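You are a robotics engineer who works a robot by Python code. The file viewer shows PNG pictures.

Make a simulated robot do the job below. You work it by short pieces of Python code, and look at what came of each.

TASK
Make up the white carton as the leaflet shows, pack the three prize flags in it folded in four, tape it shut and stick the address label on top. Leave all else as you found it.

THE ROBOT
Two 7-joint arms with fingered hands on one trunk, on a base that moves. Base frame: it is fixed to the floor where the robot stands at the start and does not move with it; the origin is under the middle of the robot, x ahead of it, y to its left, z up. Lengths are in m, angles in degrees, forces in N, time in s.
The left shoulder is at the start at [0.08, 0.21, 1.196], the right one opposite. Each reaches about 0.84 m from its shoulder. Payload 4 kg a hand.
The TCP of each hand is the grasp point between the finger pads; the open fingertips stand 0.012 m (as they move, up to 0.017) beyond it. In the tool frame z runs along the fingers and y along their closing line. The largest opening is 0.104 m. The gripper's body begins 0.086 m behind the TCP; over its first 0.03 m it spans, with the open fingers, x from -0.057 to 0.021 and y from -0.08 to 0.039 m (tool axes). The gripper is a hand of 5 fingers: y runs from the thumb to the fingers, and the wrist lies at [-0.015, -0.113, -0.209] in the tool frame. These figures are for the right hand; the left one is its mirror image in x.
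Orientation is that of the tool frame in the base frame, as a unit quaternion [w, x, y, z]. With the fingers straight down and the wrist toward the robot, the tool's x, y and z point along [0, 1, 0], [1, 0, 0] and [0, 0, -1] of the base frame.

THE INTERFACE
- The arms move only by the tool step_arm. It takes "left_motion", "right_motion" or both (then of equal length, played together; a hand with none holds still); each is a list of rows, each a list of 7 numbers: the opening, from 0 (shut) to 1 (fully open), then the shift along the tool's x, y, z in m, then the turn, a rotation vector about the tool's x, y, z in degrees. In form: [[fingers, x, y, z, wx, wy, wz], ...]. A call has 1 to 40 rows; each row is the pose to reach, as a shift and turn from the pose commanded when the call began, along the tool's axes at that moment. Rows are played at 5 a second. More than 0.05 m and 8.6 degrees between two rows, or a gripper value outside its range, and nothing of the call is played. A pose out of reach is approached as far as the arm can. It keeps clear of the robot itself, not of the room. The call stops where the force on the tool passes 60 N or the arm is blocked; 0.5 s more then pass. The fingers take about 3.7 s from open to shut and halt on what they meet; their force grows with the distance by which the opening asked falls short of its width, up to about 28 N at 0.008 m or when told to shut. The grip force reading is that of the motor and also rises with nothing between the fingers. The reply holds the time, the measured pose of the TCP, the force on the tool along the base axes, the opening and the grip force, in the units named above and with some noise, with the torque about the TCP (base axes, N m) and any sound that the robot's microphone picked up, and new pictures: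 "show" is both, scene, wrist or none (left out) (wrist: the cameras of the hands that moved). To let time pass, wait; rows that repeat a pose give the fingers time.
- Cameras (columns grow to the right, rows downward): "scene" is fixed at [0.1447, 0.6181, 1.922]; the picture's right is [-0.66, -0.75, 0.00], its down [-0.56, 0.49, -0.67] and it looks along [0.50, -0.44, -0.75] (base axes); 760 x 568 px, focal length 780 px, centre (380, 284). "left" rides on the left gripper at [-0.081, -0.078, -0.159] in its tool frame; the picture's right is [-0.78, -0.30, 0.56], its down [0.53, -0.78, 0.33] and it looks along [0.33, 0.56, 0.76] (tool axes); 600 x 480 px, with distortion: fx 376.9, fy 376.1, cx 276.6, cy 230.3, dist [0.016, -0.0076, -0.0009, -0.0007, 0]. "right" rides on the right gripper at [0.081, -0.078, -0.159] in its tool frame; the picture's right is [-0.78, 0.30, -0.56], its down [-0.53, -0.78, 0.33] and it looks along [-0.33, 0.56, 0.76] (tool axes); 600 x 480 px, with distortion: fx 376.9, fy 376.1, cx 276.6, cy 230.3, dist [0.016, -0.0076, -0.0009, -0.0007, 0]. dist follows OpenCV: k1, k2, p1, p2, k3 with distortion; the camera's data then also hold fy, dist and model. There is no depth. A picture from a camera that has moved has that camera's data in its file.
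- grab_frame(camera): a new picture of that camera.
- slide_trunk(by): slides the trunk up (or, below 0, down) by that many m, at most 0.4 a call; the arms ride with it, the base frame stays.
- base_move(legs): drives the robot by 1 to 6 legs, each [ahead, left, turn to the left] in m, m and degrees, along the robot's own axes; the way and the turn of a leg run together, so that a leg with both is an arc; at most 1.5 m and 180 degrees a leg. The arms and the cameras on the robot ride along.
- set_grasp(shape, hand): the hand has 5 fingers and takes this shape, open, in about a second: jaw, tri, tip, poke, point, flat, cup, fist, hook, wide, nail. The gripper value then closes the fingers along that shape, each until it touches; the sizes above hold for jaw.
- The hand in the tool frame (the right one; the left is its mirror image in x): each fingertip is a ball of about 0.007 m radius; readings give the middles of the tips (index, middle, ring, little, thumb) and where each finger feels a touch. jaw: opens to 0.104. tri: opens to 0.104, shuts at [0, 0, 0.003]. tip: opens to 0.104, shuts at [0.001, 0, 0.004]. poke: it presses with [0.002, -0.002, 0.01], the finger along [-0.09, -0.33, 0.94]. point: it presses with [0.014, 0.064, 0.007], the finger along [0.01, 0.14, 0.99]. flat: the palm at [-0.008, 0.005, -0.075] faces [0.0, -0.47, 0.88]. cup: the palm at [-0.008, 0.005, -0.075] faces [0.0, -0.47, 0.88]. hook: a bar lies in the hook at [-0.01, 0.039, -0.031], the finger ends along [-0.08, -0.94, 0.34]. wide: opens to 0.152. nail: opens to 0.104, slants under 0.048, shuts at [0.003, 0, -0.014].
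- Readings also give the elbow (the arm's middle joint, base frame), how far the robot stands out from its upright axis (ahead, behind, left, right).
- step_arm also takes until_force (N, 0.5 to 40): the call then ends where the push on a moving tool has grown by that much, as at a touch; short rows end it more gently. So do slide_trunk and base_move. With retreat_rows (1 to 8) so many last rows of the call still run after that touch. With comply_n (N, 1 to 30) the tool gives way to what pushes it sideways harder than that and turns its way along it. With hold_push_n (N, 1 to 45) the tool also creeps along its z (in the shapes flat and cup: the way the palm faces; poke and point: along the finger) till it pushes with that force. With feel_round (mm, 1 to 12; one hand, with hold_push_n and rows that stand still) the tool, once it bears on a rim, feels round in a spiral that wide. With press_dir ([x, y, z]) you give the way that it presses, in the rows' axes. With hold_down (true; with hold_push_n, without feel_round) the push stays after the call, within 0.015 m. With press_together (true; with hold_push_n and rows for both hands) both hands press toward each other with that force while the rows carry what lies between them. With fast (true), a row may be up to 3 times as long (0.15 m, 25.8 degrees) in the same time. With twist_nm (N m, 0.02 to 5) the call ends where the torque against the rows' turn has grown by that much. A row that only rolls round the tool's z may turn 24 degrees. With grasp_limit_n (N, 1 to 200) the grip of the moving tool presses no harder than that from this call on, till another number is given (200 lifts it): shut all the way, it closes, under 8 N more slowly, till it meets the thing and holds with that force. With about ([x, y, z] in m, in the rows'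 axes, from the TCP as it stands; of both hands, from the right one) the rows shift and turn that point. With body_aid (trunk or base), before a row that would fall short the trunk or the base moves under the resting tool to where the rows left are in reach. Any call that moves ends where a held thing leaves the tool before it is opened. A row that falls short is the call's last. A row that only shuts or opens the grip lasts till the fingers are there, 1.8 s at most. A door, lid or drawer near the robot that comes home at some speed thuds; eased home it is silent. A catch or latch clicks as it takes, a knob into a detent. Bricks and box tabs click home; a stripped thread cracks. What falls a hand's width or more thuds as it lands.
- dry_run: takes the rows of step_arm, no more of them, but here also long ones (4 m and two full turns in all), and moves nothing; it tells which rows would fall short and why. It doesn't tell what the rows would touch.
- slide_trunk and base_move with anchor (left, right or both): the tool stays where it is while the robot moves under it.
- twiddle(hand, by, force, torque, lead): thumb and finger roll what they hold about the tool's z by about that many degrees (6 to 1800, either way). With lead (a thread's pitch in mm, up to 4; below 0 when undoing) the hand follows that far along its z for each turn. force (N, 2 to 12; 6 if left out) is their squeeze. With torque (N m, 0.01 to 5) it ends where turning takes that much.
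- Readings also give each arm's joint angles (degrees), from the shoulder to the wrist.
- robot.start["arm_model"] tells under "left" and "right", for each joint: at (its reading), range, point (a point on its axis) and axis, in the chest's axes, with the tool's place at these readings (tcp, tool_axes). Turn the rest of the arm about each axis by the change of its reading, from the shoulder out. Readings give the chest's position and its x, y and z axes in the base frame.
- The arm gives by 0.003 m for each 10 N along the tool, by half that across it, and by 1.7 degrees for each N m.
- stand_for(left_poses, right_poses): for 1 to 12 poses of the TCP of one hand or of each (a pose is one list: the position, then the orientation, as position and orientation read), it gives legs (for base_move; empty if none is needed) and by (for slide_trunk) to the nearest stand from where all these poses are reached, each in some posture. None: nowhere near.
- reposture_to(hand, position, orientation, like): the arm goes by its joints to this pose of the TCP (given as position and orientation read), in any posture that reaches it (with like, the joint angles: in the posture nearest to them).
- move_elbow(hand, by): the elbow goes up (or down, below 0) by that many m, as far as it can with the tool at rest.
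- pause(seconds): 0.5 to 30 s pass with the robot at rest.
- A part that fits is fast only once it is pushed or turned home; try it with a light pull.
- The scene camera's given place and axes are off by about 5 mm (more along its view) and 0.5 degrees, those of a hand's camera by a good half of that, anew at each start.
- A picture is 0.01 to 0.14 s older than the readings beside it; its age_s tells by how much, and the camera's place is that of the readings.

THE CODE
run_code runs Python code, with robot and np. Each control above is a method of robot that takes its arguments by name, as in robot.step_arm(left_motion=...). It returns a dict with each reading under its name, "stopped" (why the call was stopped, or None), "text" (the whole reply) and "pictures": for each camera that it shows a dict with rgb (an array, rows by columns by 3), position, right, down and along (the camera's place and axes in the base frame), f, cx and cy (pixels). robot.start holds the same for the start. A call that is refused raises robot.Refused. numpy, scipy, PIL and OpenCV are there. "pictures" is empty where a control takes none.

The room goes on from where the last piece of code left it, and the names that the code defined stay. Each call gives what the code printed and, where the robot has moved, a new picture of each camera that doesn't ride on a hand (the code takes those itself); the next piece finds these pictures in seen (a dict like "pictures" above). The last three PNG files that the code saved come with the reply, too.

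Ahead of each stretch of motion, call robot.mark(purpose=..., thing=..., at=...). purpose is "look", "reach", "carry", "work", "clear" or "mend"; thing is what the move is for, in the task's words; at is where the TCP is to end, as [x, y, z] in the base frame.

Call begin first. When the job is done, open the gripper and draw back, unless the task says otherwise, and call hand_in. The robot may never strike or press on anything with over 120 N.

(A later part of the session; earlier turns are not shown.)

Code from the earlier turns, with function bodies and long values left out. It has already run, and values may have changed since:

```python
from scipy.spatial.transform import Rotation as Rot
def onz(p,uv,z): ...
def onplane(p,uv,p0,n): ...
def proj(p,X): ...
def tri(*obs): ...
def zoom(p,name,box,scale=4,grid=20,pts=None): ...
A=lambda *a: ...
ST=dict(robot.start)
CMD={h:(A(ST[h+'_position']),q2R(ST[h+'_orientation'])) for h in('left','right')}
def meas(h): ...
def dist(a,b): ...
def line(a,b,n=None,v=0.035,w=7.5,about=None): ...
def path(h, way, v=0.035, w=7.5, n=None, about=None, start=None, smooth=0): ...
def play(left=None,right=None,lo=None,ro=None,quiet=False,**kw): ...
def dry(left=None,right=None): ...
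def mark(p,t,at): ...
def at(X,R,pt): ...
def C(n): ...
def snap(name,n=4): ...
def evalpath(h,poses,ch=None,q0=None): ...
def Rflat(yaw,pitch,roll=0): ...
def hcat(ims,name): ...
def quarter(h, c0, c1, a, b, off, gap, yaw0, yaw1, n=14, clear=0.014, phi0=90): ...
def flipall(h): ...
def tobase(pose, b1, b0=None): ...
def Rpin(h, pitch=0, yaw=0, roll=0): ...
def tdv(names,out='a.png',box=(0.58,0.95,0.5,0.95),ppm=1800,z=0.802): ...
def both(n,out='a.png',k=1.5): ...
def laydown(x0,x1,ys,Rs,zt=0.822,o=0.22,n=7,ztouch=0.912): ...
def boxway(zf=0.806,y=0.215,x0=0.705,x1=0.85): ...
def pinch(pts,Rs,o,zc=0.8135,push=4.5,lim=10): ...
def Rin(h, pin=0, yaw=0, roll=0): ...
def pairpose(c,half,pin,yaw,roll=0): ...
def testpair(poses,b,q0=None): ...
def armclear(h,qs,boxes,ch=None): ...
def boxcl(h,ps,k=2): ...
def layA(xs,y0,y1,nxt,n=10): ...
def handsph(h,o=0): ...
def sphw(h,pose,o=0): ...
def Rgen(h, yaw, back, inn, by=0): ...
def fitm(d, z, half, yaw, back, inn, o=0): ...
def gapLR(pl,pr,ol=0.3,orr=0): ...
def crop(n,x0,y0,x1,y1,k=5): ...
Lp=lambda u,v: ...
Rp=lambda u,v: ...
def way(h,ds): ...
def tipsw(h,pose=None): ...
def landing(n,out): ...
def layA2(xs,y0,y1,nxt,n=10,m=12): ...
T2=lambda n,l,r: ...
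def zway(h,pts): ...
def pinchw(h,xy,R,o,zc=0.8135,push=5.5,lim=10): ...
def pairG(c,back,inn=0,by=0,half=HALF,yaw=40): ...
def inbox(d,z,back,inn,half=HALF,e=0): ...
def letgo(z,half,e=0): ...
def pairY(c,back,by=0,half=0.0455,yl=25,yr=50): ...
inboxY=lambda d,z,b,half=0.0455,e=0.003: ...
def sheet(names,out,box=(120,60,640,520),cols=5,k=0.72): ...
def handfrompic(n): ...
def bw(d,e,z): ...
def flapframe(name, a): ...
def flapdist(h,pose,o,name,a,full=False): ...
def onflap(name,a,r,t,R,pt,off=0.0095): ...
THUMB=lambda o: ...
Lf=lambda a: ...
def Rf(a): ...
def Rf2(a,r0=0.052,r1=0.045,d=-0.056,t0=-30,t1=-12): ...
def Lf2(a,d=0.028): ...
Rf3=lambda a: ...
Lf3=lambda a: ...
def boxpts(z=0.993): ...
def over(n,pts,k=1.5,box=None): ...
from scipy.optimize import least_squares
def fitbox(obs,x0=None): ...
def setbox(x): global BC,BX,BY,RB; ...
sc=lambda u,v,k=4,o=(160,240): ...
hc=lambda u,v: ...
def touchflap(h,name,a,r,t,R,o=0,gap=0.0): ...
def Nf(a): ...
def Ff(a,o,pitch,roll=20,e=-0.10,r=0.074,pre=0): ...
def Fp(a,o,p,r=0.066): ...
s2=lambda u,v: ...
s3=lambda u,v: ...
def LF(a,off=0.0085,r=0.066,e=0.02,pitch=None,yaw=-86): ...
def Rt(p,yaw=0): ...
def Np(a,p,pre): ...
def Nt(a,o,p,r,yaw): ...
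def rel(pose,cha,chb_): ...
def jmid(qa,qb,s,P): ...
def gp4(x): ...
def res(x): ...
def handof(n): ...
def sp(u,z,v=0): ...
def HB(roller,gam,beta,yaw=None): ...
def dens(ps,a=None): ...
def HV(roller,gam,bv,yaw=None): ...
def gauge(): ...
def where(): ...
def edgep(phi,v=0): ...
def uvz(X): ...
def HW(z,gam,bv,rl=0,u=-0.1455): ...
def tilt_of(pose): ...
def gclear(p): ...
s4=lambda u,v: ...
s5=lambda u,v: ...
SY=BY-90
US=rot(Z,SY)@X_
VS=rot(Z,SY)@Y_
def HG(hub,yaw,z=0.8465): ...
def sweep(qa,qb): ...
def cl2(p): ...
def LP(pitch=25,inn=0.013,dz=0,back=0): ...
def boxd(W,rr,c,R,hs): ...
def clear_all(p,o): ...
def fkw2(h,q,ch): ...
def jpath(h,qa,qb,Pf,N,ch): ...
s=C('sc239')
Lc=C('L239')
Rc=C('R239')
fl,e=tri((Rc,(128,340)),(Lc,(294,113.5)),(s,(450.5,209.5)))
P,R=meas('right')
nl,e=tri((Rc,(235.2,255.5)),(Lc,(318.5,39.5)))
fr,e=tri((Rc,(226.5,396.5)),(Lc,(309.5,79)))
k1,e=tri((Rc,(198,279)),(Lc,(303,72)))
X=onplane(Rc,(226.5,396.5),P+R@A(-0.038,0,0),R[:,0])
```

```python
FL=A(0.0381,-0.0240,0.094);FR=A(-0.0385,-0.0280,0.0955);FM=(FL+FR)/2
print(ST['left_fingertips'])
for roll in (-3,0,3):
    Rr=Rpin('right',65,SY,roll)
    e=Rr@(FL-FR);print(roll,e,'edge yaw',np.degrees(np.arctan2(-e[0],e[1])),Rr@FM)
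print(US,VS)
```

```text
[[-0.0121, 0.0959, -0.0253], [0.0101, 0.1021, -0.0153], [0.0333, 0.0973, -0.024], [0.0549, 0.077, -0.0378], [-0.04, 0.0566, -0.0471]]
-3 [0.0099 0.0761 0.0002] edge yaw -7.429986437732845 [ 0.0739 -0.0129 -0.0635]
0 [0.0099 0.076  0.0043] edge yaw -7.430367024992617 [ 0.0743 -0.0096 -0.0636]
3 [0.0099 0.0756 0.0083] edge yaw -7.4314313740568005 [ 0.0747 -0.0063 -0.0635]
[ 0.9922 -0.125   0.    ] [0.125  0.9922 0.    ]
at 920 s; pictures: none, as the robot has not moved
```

```python
RLb=Rpin('right',65,SY,-3)
VL=-0.047
hovR=at(sp(0.0565,0.922,VL),RLb,FM);print(uvz(hovR[0]))
lowR=(sp(-0.035,0.937,VL+0.002),RLb)
MID2=A(0.0101,0.1021,-0.0153)
print(clear_all(hovR,0),clear_all(lowR,0),clear_all(lowR,0.15),sep='\n')
for yaw in (-75,-85,-97):
  for pit in (12,20):
    RLf=Rflat(yaw,pit)
    hovL=at(sp(0.05,0.975,0.01),RLf,MID2);pinL=at(sp(0.044,0.914,VL),RLf,MID2)
    mm,ee,els,qs=evalpath('left',line(CMD['left'],hovL,6)+[pinL]+[at(sp(-0.035,0.914,VL-0.02),Rflat(yaw,4),MID2)])
    W,rr=sphw('left',pinL,1.0)
    print(yaw,pit,'marg %.1f err %.4f'%(mm,ee),qs[-2].round(0),els[-2].round(2),'gap',gapLR(hovL,hovR,1,0),gapLR(pinL,lowR,1,0),gapLR(pinL,lowR,1,0.2))
    print('   tips',[uvz(pinL[0]+RLf@A(t)).round(3).tolist() for t in ST['left_fingertips']])
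```

```text
[-0.0184 -0.0435  0.9855]
table 0.146(37) disp 0.264(21) box 0.052(30)
table 0.109(34) disp 0.253(21) box 0.003(30)
table 0.106(29) disp 0.254(21) box -0.001(29)
-75 12 marg 32.6 err 0.0000 [ 36.  48. -52.  60.  83. -68. -66.] [0.49 0.41 1.  ] gap 0.071 0.032 0.033
   tips [[0.02, -0.047, 0.922], [0.044, -0.047, 0.914], [0.063, -0.032, 0.921], [0.074, -0.002, 0.929], [-0.022, -0.017, 0.932]]
-75 20 marg 31.7 err 0.0000 [ 35.  53. -55.  62.  78. -71. -57.] [0.51 0.41 1.02] gap 0.07 0.029 0.029
   tips [[0.021, -0.048, 0.923], [0.044, -0.047, 0.914], [0.063, -0.033, 0.922], [0.075, -0.004, 0.933], [-0.021, -0.02, 0.939]]
-85 12 marg 30.7 err 0.0000 [ 29.  56. -48.  44.  90. -76. -81.] [0.52 0.39 1.03] gap 0.077 0.041 0.041
   tips [[0.02, -0.043, 0.922], [0.044, -0.047, 0.914], [0.065, -0.035, 0.921], [0.081, -0.008, 0.929], [-0.016, -0.006, 0.932]]
-85 20 marg 29.4 err 0.0000 [ 29.  59. -52.  48.  85. -77. -73.] [0.54 0.39 1.05] gap 0.077 0.038 0.037
   tips [[0.021, -0.044, 0.923], [0.044, -0.047, 0.914], [0.065, -0.036, 0.922], [0.082, -0.01, 0.933], [-0.015, -0.009, 0.939]]
-97 12 marg 6.2 err 0.0001 [  16.   69.  -45.   11.   96.  -86. -103.] [0.58 0.34 1.09] gap 0.085 0.051 0.051
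   tips [[0.022, -0.038, 0.922], [0.044, -0.047, 0.914], [0.067, -0.04, 0.921], [0.089, -0.016, 0.929], [-0.006, 0.005, 0.932]]
-97 20 marg 16.6 err 0.0000 [ 18.  69. -50.  22.  91. -85. -93.] [0.57 0.35 1.09] gap 0.085 0.049 0.048
   tips [[0.022, -0.04, 0.923], [0.044, -0.047, 0.914], [0.067, -0.041, 0.922], [0.089, -0.019, 0.933], [-0.006, 0.002, 0.939]]
at 920 s; pictures: none, as the robot has not moved
```

```python
RLf=Rflat(-82,18)
hovL=at(sp(0.055,0.975,0.025),RLf,MID2)
p0=CMD['right']
w1=(p0[0]+A(-0.002,0.03,0.035),RLb); w2=(hovR[0]+A(0,0,0.025)-VS*0.08,RLb)
n=16
Rr=path('right',[w1,w2,hovR],n=n,smooth=2)
Lr=path('left',[hovL],n=n-2)+[hovL]*2
print([gapLR(a,b,1,0) for a,b in zip(Lr,Rr)])
print([uvz(p[0]+p[1]@FL).round(3).tolist() for p in Rr])
print(dist(CMD['left'],hovL))
d=dry(Lr,Rr)
```

```text
[np.float64(0.242), np.float64(0.23), np.float64(0.217), np.float64(0.207), np.float64(0.198), np.float64(0.191), np.float64(0.186), np.float64(0.184), np.float64(0.184), np.float64(0.177), np.float64(0.164), np.float64(0.152), np.float64(0.14), np.float64(0.129), np.float64(0.109), np.float64(0.091)]
[[0.122, -0.29, 0.904], [0.118, -0.275, 0.914], [0.112, -0.257, 0.919], [0.106, -0.238, 0.925], [0.1, -0.22, 0.93], [0.094, -0.201, 0.932], [0.088, -0.182, 0.935], [0.082, -0.163, 0.937], [0.075, -0.144, 0.94], [0.07, -0.125, 0.941], [0.066, -0.106, 0.941], [0.062, -0.086, 0.939], [0.059, -0.066, 0.938], [0.057, -0.047, 0.934], [0.057, -0.028, 0.928], [0.057, -0.009, 0.922]]
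(np.float64(0.1908468369232815), np.float64(20.285800838086573))
every row is in reach
left fingertips at the last pose, as now bent (base frame): [[0.831, 0.131, 0.983], [0.854, 0.125, 0.975], [0.876, 0.136, 0.983], [0.894, 0.161, 0.993], [0.797, 0.169, 0.998]]
right fingertips at the last pose, as now bent (base frame): [[0.78, 0.072, 0.988], [0.777, 0.056, 0.988], [0.77, 0.04, 0.988], [0.758, 0.027, 0.995], [0.772, 0.067, 0.98]]
at 920 s; pictures: scene
```

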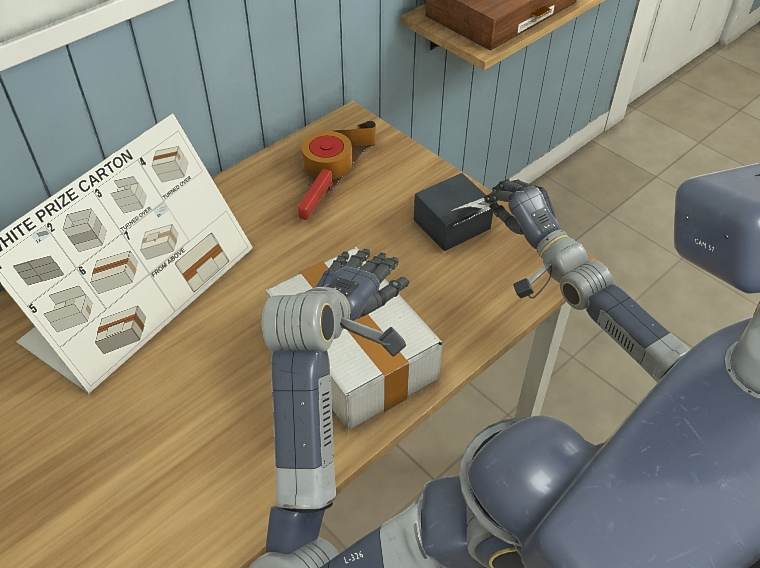

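```python
mark('carry','address label',hovR[0])
r=play(Lr,Rr,lo=1.0,ro=0.0)
snap('sc240');snap('L240');snap('R240')
tg=[sp(u,0.907,VL+v) for u in (-0.0565,0.0565) for v in (-0.038,0.038)]
hcat([over('L240',tg+list(boxpts(0.907))),over('R240',tg+list(boxpts(0.907)))],'a.png')
over('sc240',tg,k=3,box=(200,150,520,440)).save('b.png')
```

```text
t 923.9 stopped: None
  l P [0.83   0.2222 0.9417] err [-0.4  1.2 -0.5] 0.3deg F [0.8, -3.7, 1.0] T [0.48, -0.06, -0.02] open 0.096 gf 0.0 q [36, 64, -49, 48, 88, -84, -72]
  r P [0.7728 0.0676 0.9854] err [ 0.1  0.9 -0.1] 0.3deg F [-1.9, -4.0, 0.4] T [-0.31, 0.13, 0.65] open 0.0003 gf 9.9 q [-85, 25, 59, 79, 45, 25, -73]
  | right_touch: [[0.0059, 0.0009, 0.002], [-0.0099, 0.0005, 0.0031], -, -, [-0.0007, 0.0003, 0.0024]]
  | left joints allow a turn about the tool's z of: [40.0, -210.0]
  | right joints allow a turn about the tool's z of: [260.0, -300.0]
  | stops so far: 1, the hardest at 62 N
at 924 s; pictures: scene, a.png, b.png
```

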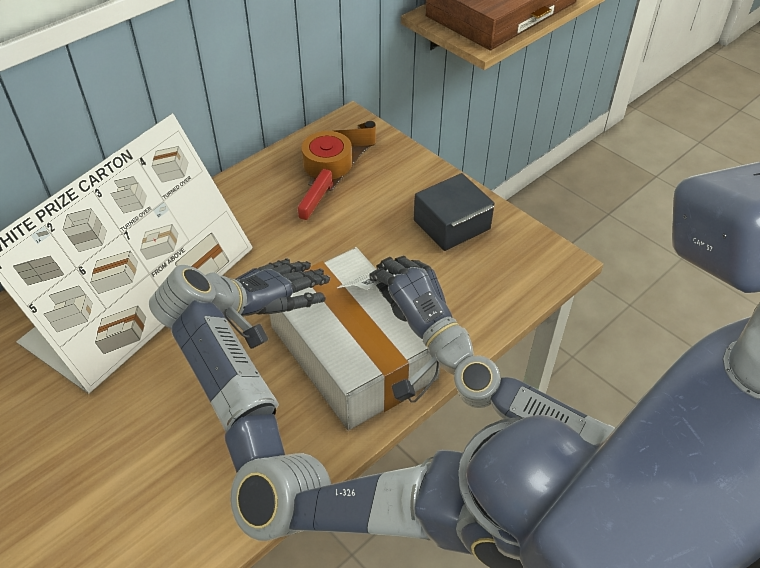

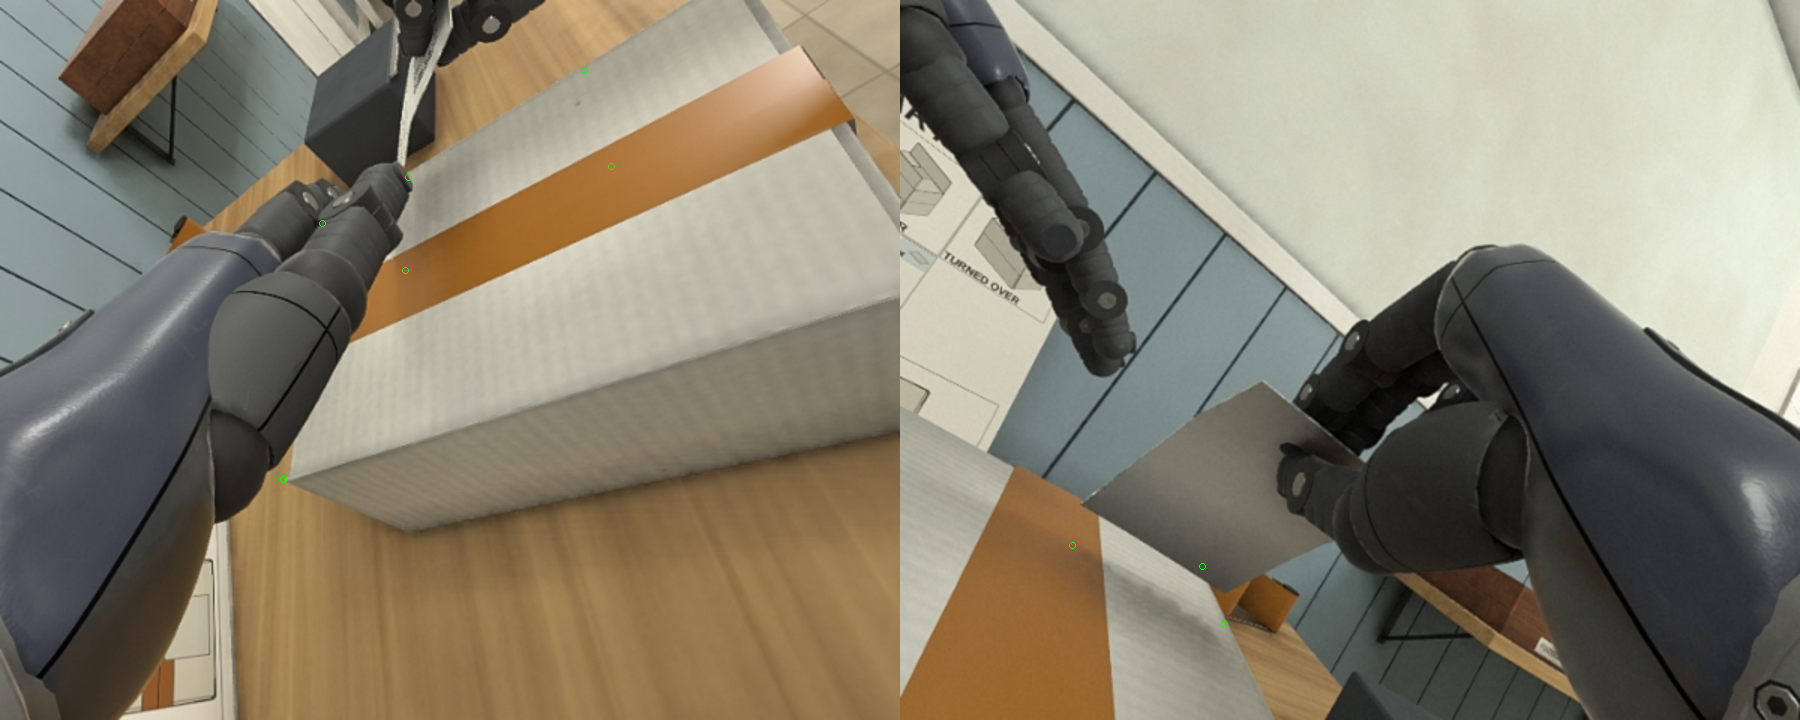

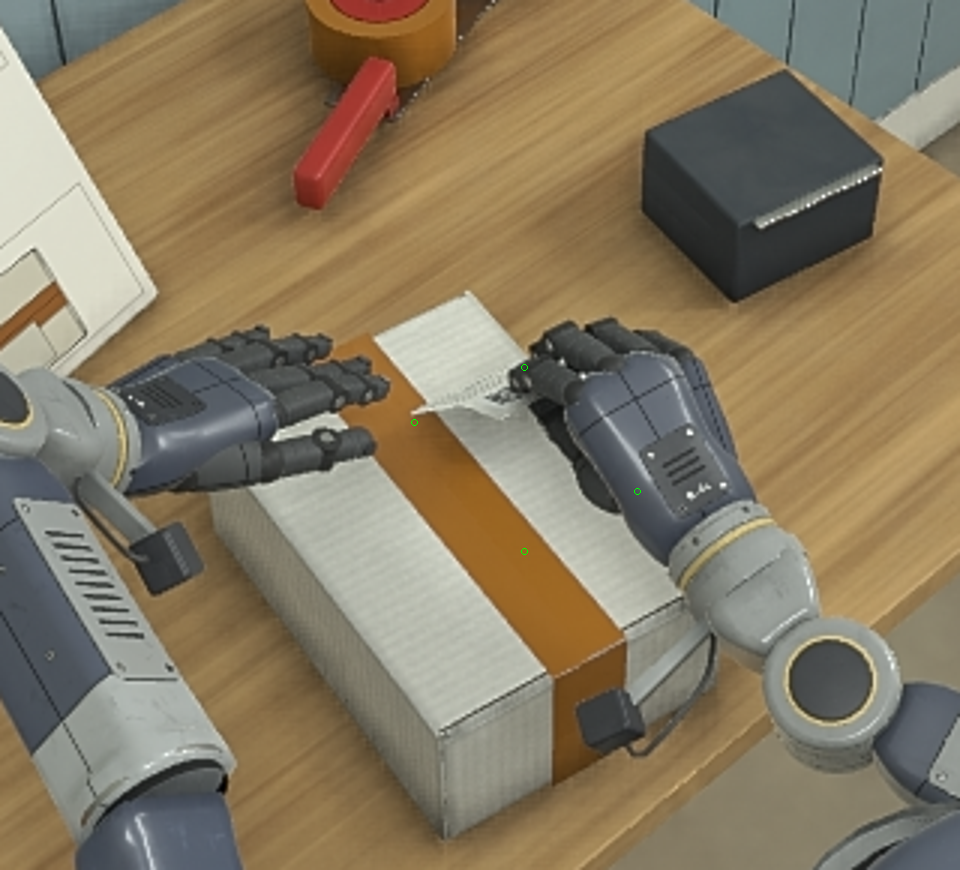

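```python
s=C('sc240');Rc=C('R240');Lc=C('L240')
zoom(Rc,'a.png',(40,230,320,480),scale=5,grid=20)
X,e=tri((Rc,(121.7,336.3)),(s,(336.8,287.3)));print(uvz(X),e)
P,R=meas('right')
for nm,uv,x in (('fl',(121.7,336.3),0.0381),('fr',(216.5,395.5),-0.0385)):
    X=onplane(Rc,uv,P+R@A(x,0,0),R[:,0]);print(nm,R.T@(X-P),uvz(X))
for nm,uv in (('redge',(206.5,388)),('redge',(259,479)),('tapeR',(133.5,346)),('tapeR',(143,479)),('tapeL',(77,311)),('tapeL',(1,458))):
    print(nm,uvz(onz(Rc,uv,0.907)))
for nm,uv in (('redge',(275,113)),('redge',(455,0)),('tapeR',(257,174)),('tapeR',(534,31)),('tapeL',(235,227)),('tapeL',(567,80)),('ledge',(193,320)),('ledge',(599,198))):
    print(nm,uvz(onz(Lc,uv,0.907)))
```

```text
[ 0.0499 -0.0028  0.9239] [0.001, 0.001]
fl [ 0.0381 -0.0174  0.1268] [ 0.0895 -0.0086  0.9144]
fr [-0.0385 -0.0283  0.1137] [ 0.0729 -0.0853  0.9143]
redge [ 0.1076 -0.0908  0.907 ]
redge [-0.0033 -0.0966  0.907 ]
tapeR [ 0.1128 -0.0241  0.907 ]
tapeR [-0.046  -0.0223  0.907 ]
tapeL [0.1231 0.0233 0.907 ]
tapeL [-0.0638  0.0247  0.907 ]
redge [ 0.0531 -0.0891  0.907 ]
redge [-0.1063 -0.0918  0.907 ]
tapeR [ 0.0708 -0.023   0.907 ]
tapeR [-0.1321 -0.0207  0.907 ]
tapeL [0.091  0.0234 0.907 ]
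tapeL [-0.1315  0.0253  0.907 ]
ledge [0.1254 0.0934 0.907 ]
ledge [-0.118   0.0947  0.907 ]
at 924 s; pictures: a.png
```

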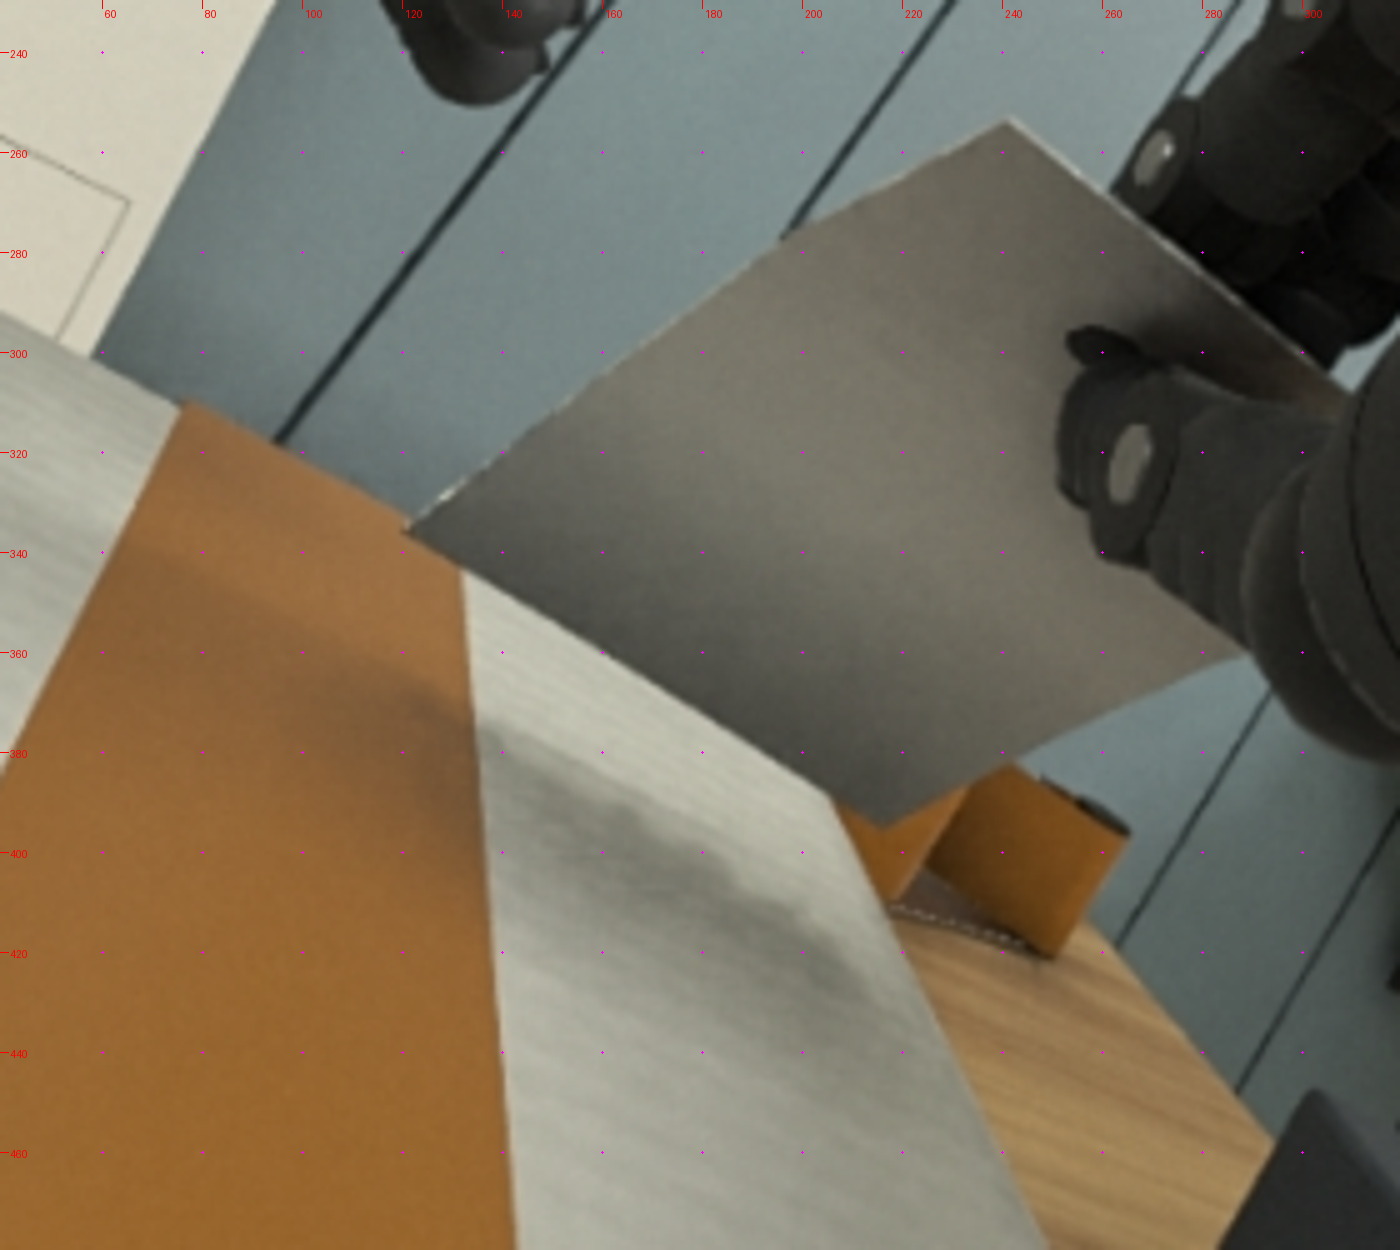

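```python
P0,R0=p0
Rc0=C('R239')
NL=R0.T@(onplane(Rc0,(235.2,255.5),P0+R0@A(0.036,0,0),R0[:,0])-P0);print(NL)
FL0=R0.T@(onplane(Rc0,(128,340),P0+R0@A(0,0,0.094),R0[:,2])-P0);FR0=R0.T@(onplane(Rc0,(226.5,396.5),P0+R0@A(0,0,0.0955),R0[:,2])-P0)
print(FL0,FR0)
def fitlab(n,obs,extra=[]):
    cam=C(n)
    def f(x):
        Rm=Rot.from_rotvec(x[:3]).as_matrix();c=A(0,0,0.003)
        pts=[P+R@(c+Rm@(q-c)+A(x[3],0,x[4])) for q in (NL,FL0,FR0)]
        e=(proj(cam,pts)-A(obs)).ravel()
        for cm,i,uv in extra: e=np.r_[e,0.3*(proj(cm,pts[i])[0]-A(uv))]
        f.pts=pts
        return np.r_[e,x[3:]*500]
    so=least_squares(f,np.zeros(5));print(np.degrees(so.x[:3]).round(1),so.x[3:],f(so.x).round(1));return f.pts
pts=fitlab('R240',[(241,253.2),(121.2,336),(216.5,395.3)],[(s,1,(336.8,287.3))])
for q in pts: print(uvz(q),R.T@(q-P))
e=pts[1]-pts[2];print('edge yaw',np.degrees(np.arctan2(-e[0],e[1]))-SY, 'dz',e[2])
e=pts[1]-pts[0];print('side yaw',np.degrees(np.arctan2(e[1],e[0]))-SY)
```

```text
[ 0.036   0.0022 -0.0197]
[ 0.0386 -0.0238  0.094 ] [-0.0377 -0.0285  0.0955]
[0.9 3.4 1.4] [-0.0002  0.0006] [ 0.   0.1 -0.5 -0.3  0.6  0.2 -0.7 -0.2 -0.1  0.3]
[-0.0361 -0.0076  0.9954] [ 0.0343  0.0034 -0.0212]
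[ 0.0548 -0.002   0.9225] [ 0.0442 -0.0243  0.0917]
[ 0.0572 -0.0783  0.9183] [-0.0317 -0.0309  0.0976]
edge yaw 1.8186253931316703 dz 0.004162643009512523
side yaw 3.5094162248757286
at 924 s; pictures: none, as the robot has not moved
```

```python
FL=R.T@(pts[1]-P);FR=R.T@(pts[2]-P);FM=(FL+FR)/2
RLb=Rpin('right',65,SY-3.0,-5)
e=RLb@(FL-FR);print('edge yaw',np.degrees(np.arctan2(-e[0],e[1]))-SY,e[2])
tch=at(sp(0.0565,0.9075,VL),RLb,FM);ut=uvz(tch[0]);print(ut)
mid=(sp(-0.028,0.955,ut[1]),RLb);lowR=(sp(-0.0355,0.939,ut[1]),RLb)
print(clear_all(lowR,0))
Rr=path('right',[tch,mid,lowR],v=0.007,smooth=1)
print(len(Rr))
mark('carry','address label',lowR[0])
r=play(right=Rr,ro=0.0)
snap('sc241');snap('L241');snap('R241')
hcat([over('L241',tg),over('R241',tg)],'a.png')
over('sc241',tg,k=6,box=(290,230,450,370)).save('b.png')
```

```text
edge yaw -1.1153269897300486 0.0018356717690858396
[-0.0176 -0.0437  0.9728]
table 0.110(38) disp 0.258(21) box 0.005(30)
8
t 925.9 stopped: None
  r P [0.7562 0.0689 0.9382] err [ 0.5  0.3 -0.8] 0.3deg F [-1.1, -3.2, 0.8] T [-0.12, 0.19, 0.41] open 0.0 gf 9.6 q [-87, 22, 58, 73, 43, 35, -69]
  | right_touch: [[0.0068, 0.0002, 0.0023], [-0.0102, -0.0007, 0.0031], -, -, [-0.0001, 0.0001, 0.0029]]
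  | right joints allow a turn about the tool's z of: [250.0, -220.0]
  | stops so far: 1, the hardest at 62 N
at 926 s; pictures: scene, a.png, b.png
```

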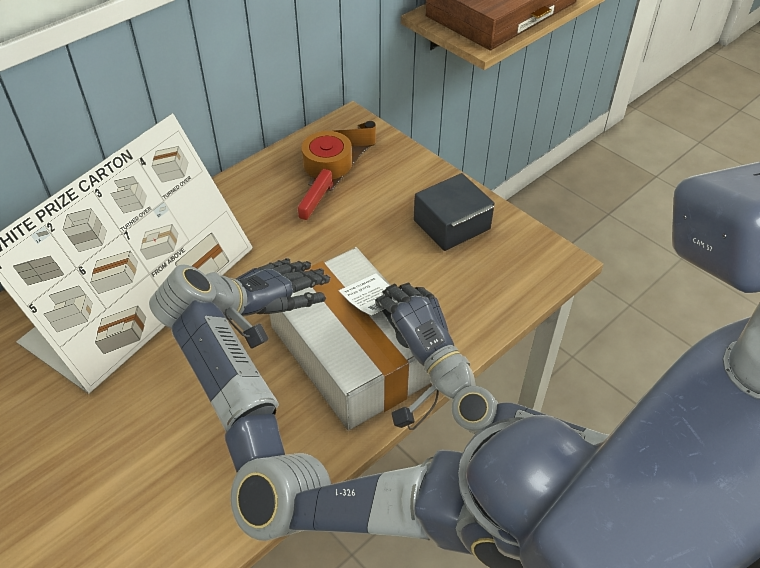

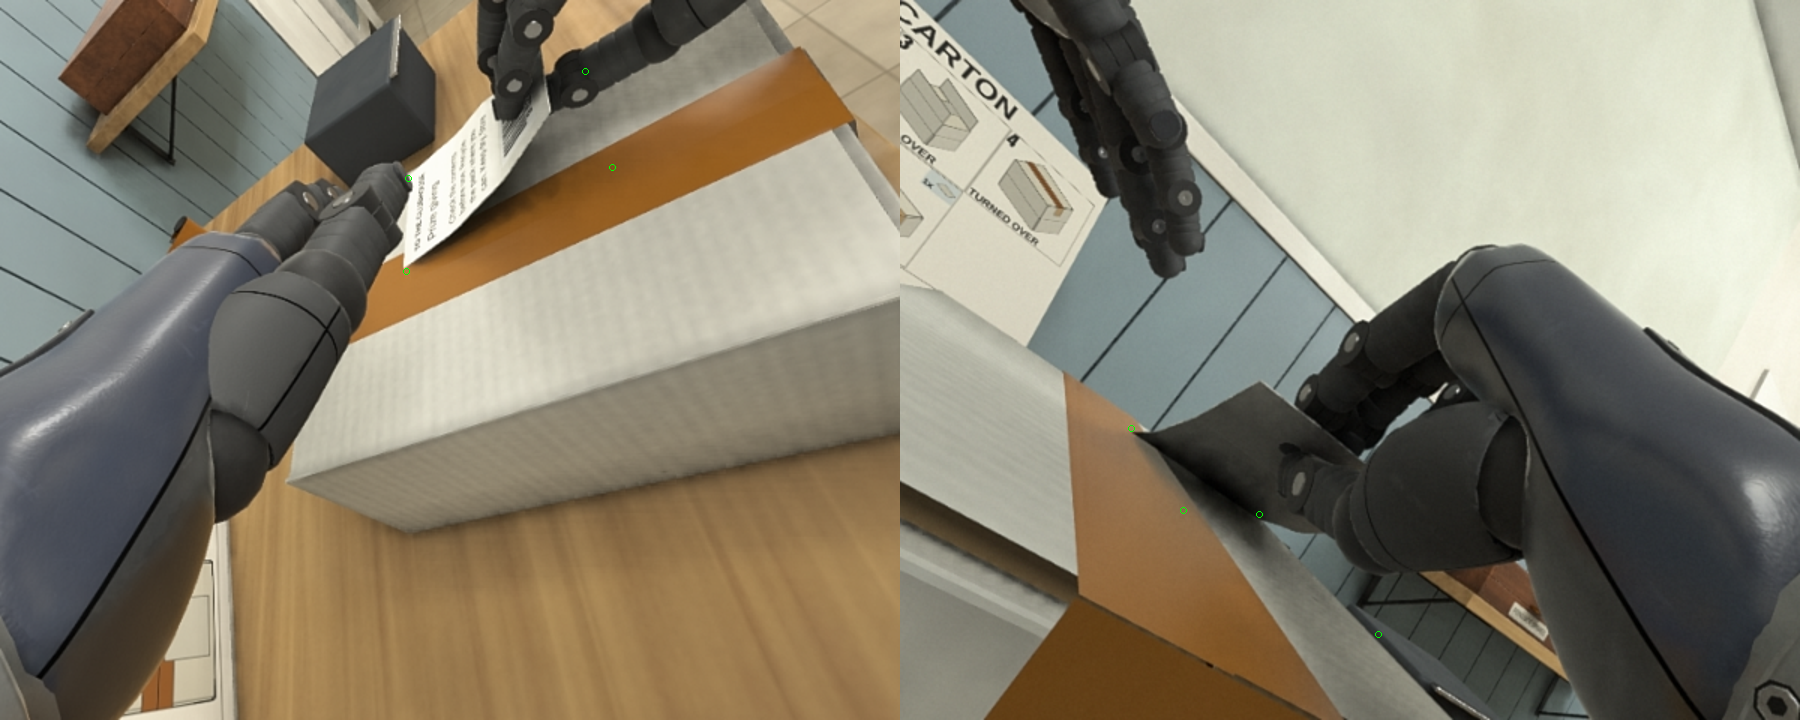

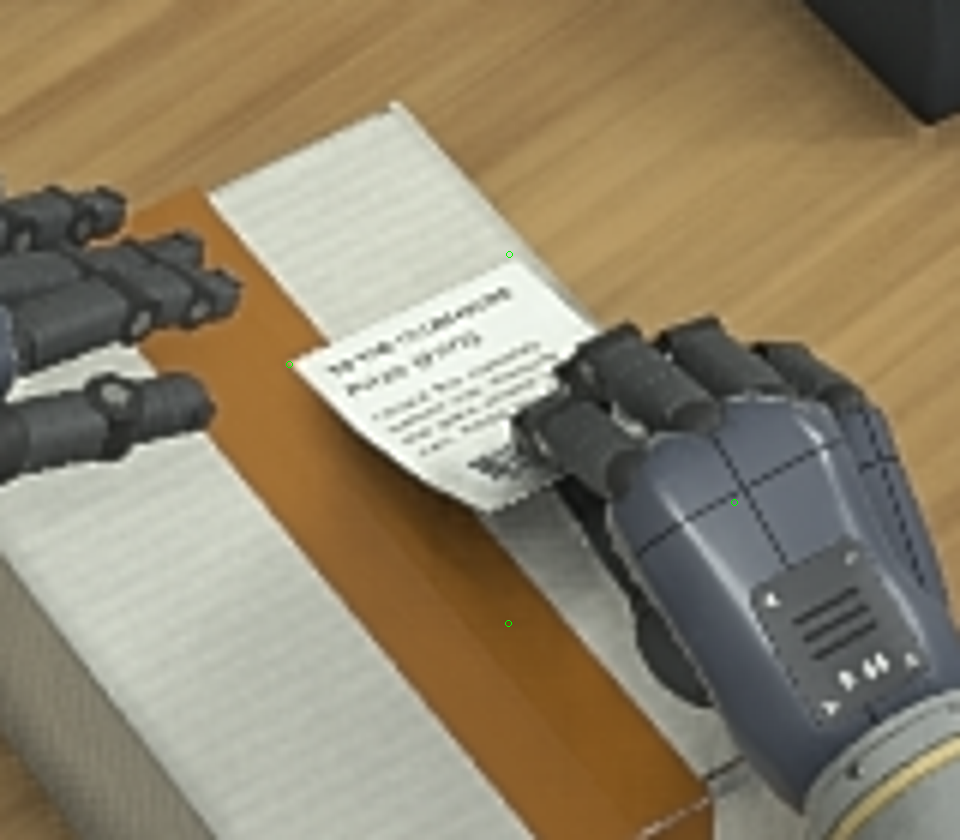

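```python
s=C('sc241');Rc=C('R241');Lc=C('L241')
a=onz(s,(338.5,289.7),0.9075);b=onz(s,(375.3,272.8),0.9075);print(uvz(a),uvz(b))
print(uvz(onz(Lc,(269.3,177.5),0.9075)))
X,e=tri((Rc,(239.3,253.7)),(s,(371,315)),(Lc,(366.5,73)));print(uvz(X),e)
print('box far edge',uvz(onz(s,(324.5,262),0.907)),uvz(onz(s,(355.5,246.5),0.907)))
zoom(Lc,'a.png',(240,30,420,200),scale=6,grid=10)
```

```text
[ 0.0563 -0.0104  0.9075] [ 0.0536 -0.0848  0.9075]
[ 0.0571 -0.012   0.9075]
[-0.0475 -0.0084  0.9471] [0.0006, 0.0008, 0.001]
box far edge [ 0.1258 -0.0246  0.907 ] [ 0.1273 -0.091   0.907 ]
at 926 s; pictures: a.png
```

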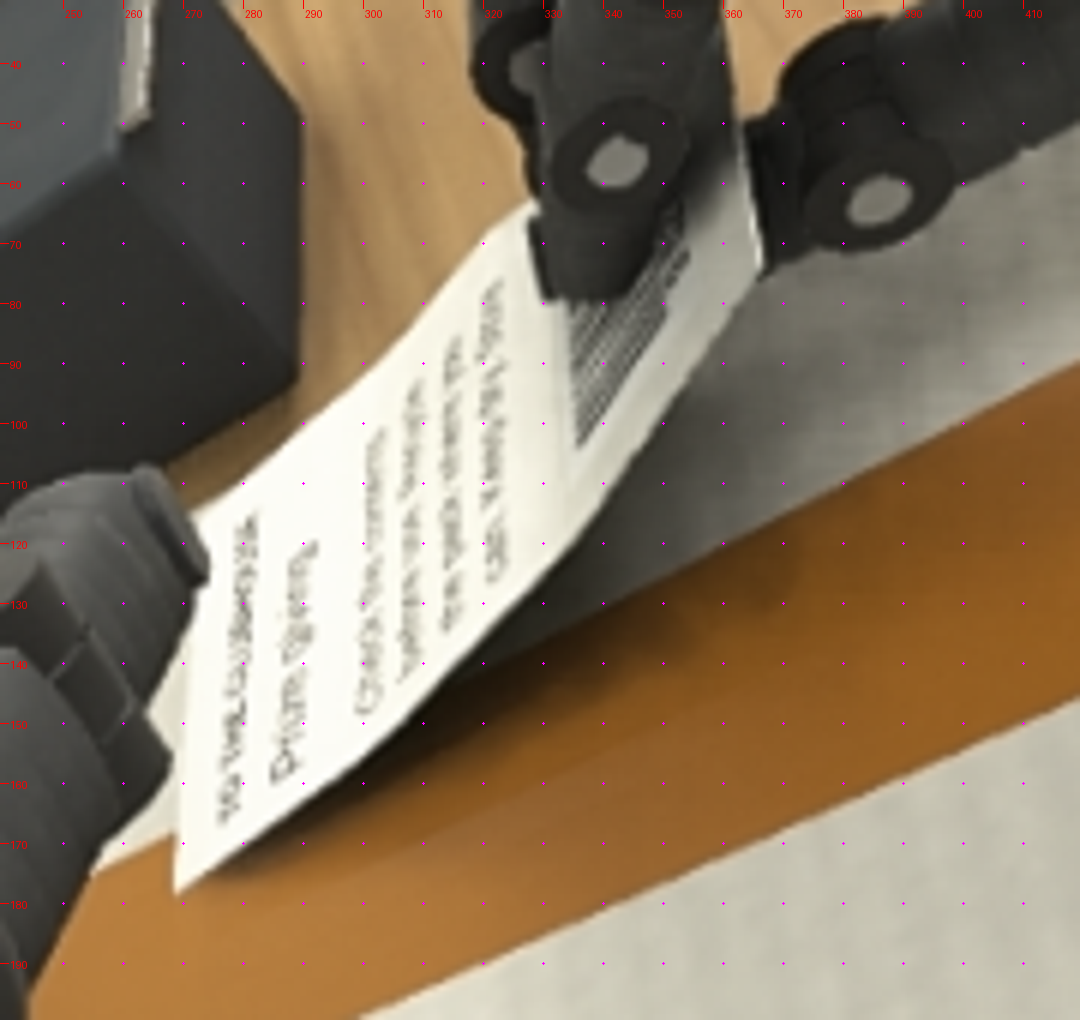

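```python
pre=at(sp(0.042,0.926,-0.048),RLf,MID2);pin=at(sp(0.042,0.902,-0.050),RLf,MID2)
Lr=path('left',[at(sp(0.044,0.95,-0.036),RLf,MID2),pre],v=0.018,smooth=1)+line(pre,pin,4)
print(len(Lr),min(gapLR(a,CMD['right'],1,0) for a in Lr))
mark('work','address label',pin[0])
r=play(left=Lr,lo=1.0)
print(ST['left_fingertips'])
snap('sc242');snap('L242');snap('R242')
hcat([over('L242',tg),over('R242',tg)],'a.png')
over('sc242',tg,k=6,box=(290,230,450,370)).save('b.png')
```

```text
10 0.032
t 928.4 stopped: None
  l P [0.8079 0.1485 0.8715] err [-0.2  0.3  2.3] 1.0deg F [-0.1, -2.8, 4.8] T [0.28, -0.13, 0.05] open 0.096 gf 0.1 q [32, 54, -52, 52, 84, -73, -71]
  | left_touch: [-, [0.0105, 0.1046, -0.0146], -, -, -]
  | right_touch: [[0.0071, 0.0006, 0.0033], [-0.0089, -0.0003, 0.0039], -, -, [-0.0003, 0.0002, 0.0021]]
  | left joints allow a turn about the tool's z of: [40.0, -200.0]
  | stops so far: 1, the hardest at 62 N
[[-0.0121, 0.0959, -0.0253], [0.0101, 0.1051, -0.0192], [0.0333, 0.0973, -0.024], [0.0549, 0.077, -0.0378], [-0.0412, 0.0564, -0.0466]]
at 928 s; pictures: scene, a.png, b.png
```

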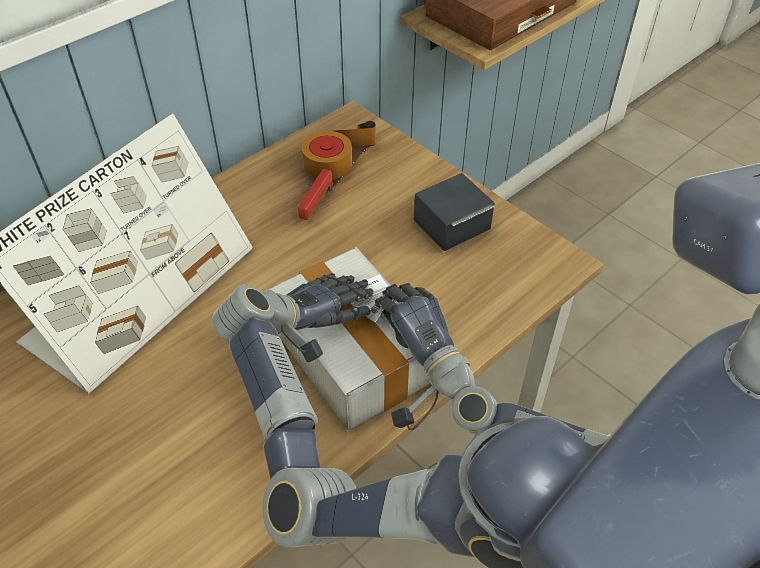

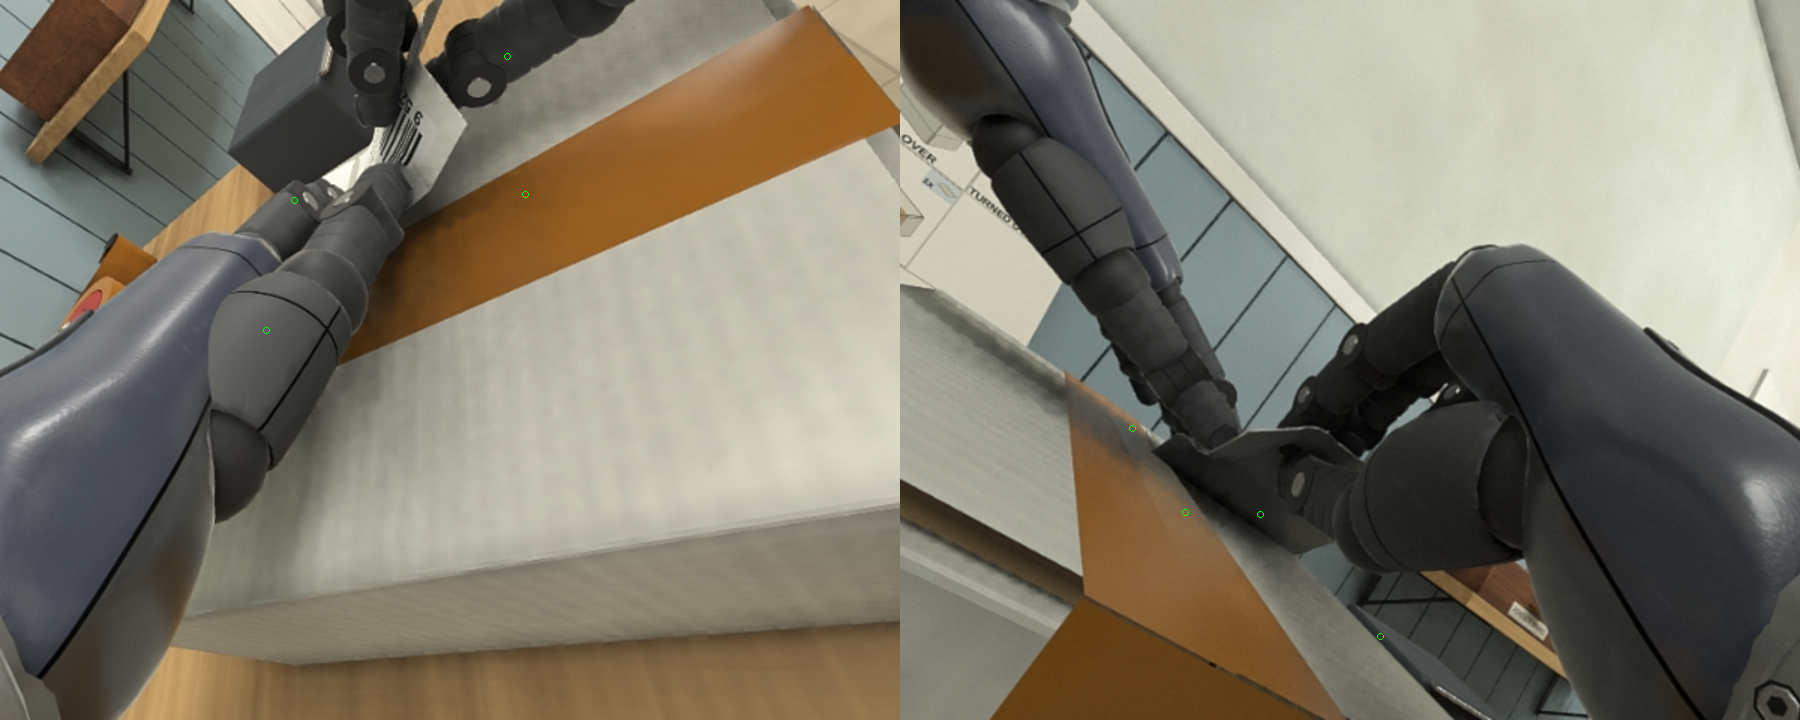

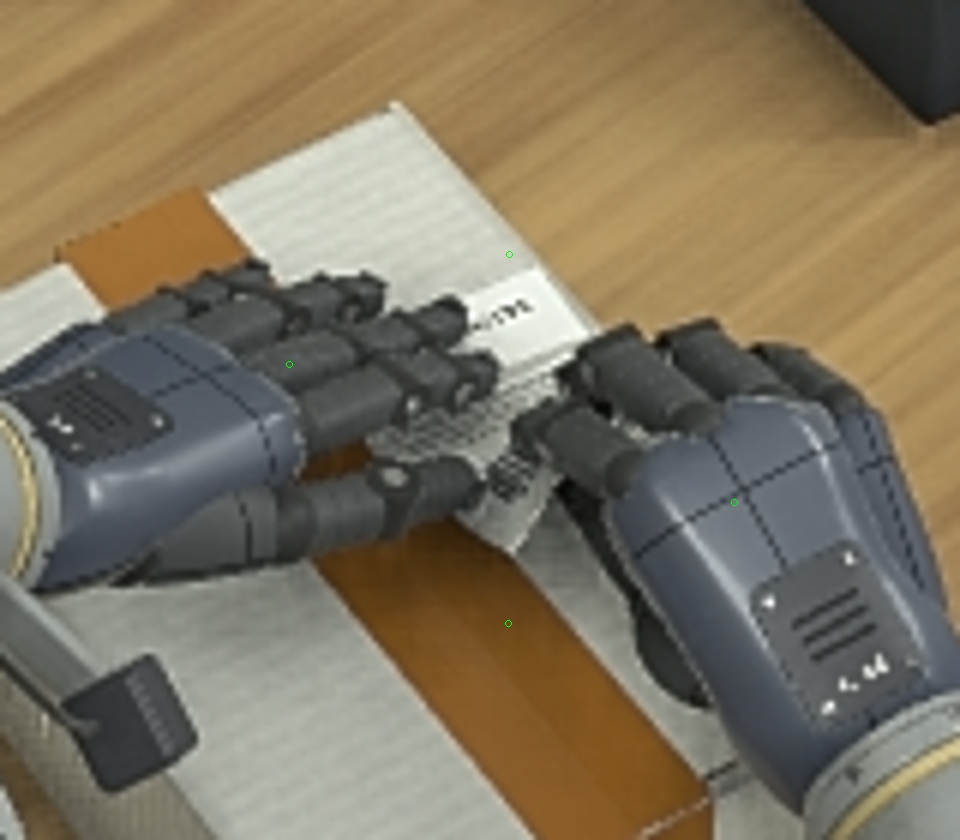

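```python
s=C('sc242');Rc=C('R242');Lc=C('L242')
zoom(s,'a.png',(335,255,405,330),scale=14,grid=10)
zoom(Rc,'b.png',(130,240,330,400),scale=7,grid=10)
zoom(Lc,'c.png',(200,0,340,170),scale=6,grid=10)
print(uvz(onz(s,(379.8,274),0.9075)),uvz(onz(s,(368,279),0.9075)),uvz(onz(s,(388,285),0.9075)))
X,e=tri((s,(375.3,322)),(Lc,(310,82)));print(uvz(X),e)
Pl,Rl=meas('left');print([uvz(Pl+Rl@A(t)).round(4).tolist() for t in ST['left_fingertips']])
```

```text
[ 0.0469 -0.0897  0.9075] [ 0.0486 -0.0661  0.9075] [ 0.0177 -0.0871  0.9075]
[-0.0548 -0.0118  0.9342] [0.0008, 0.0008]
[[0.0181, -0.0472, 0.9147], [0.0422, -0.0512, 0.9105], [0.0624, -0.0369, 0.9137], [0.0773, -0.0094, 0.9234], [-0.0212, -0.0136, 0.928]]
at 928 s; pictures: a.png, b.png, c.png
```

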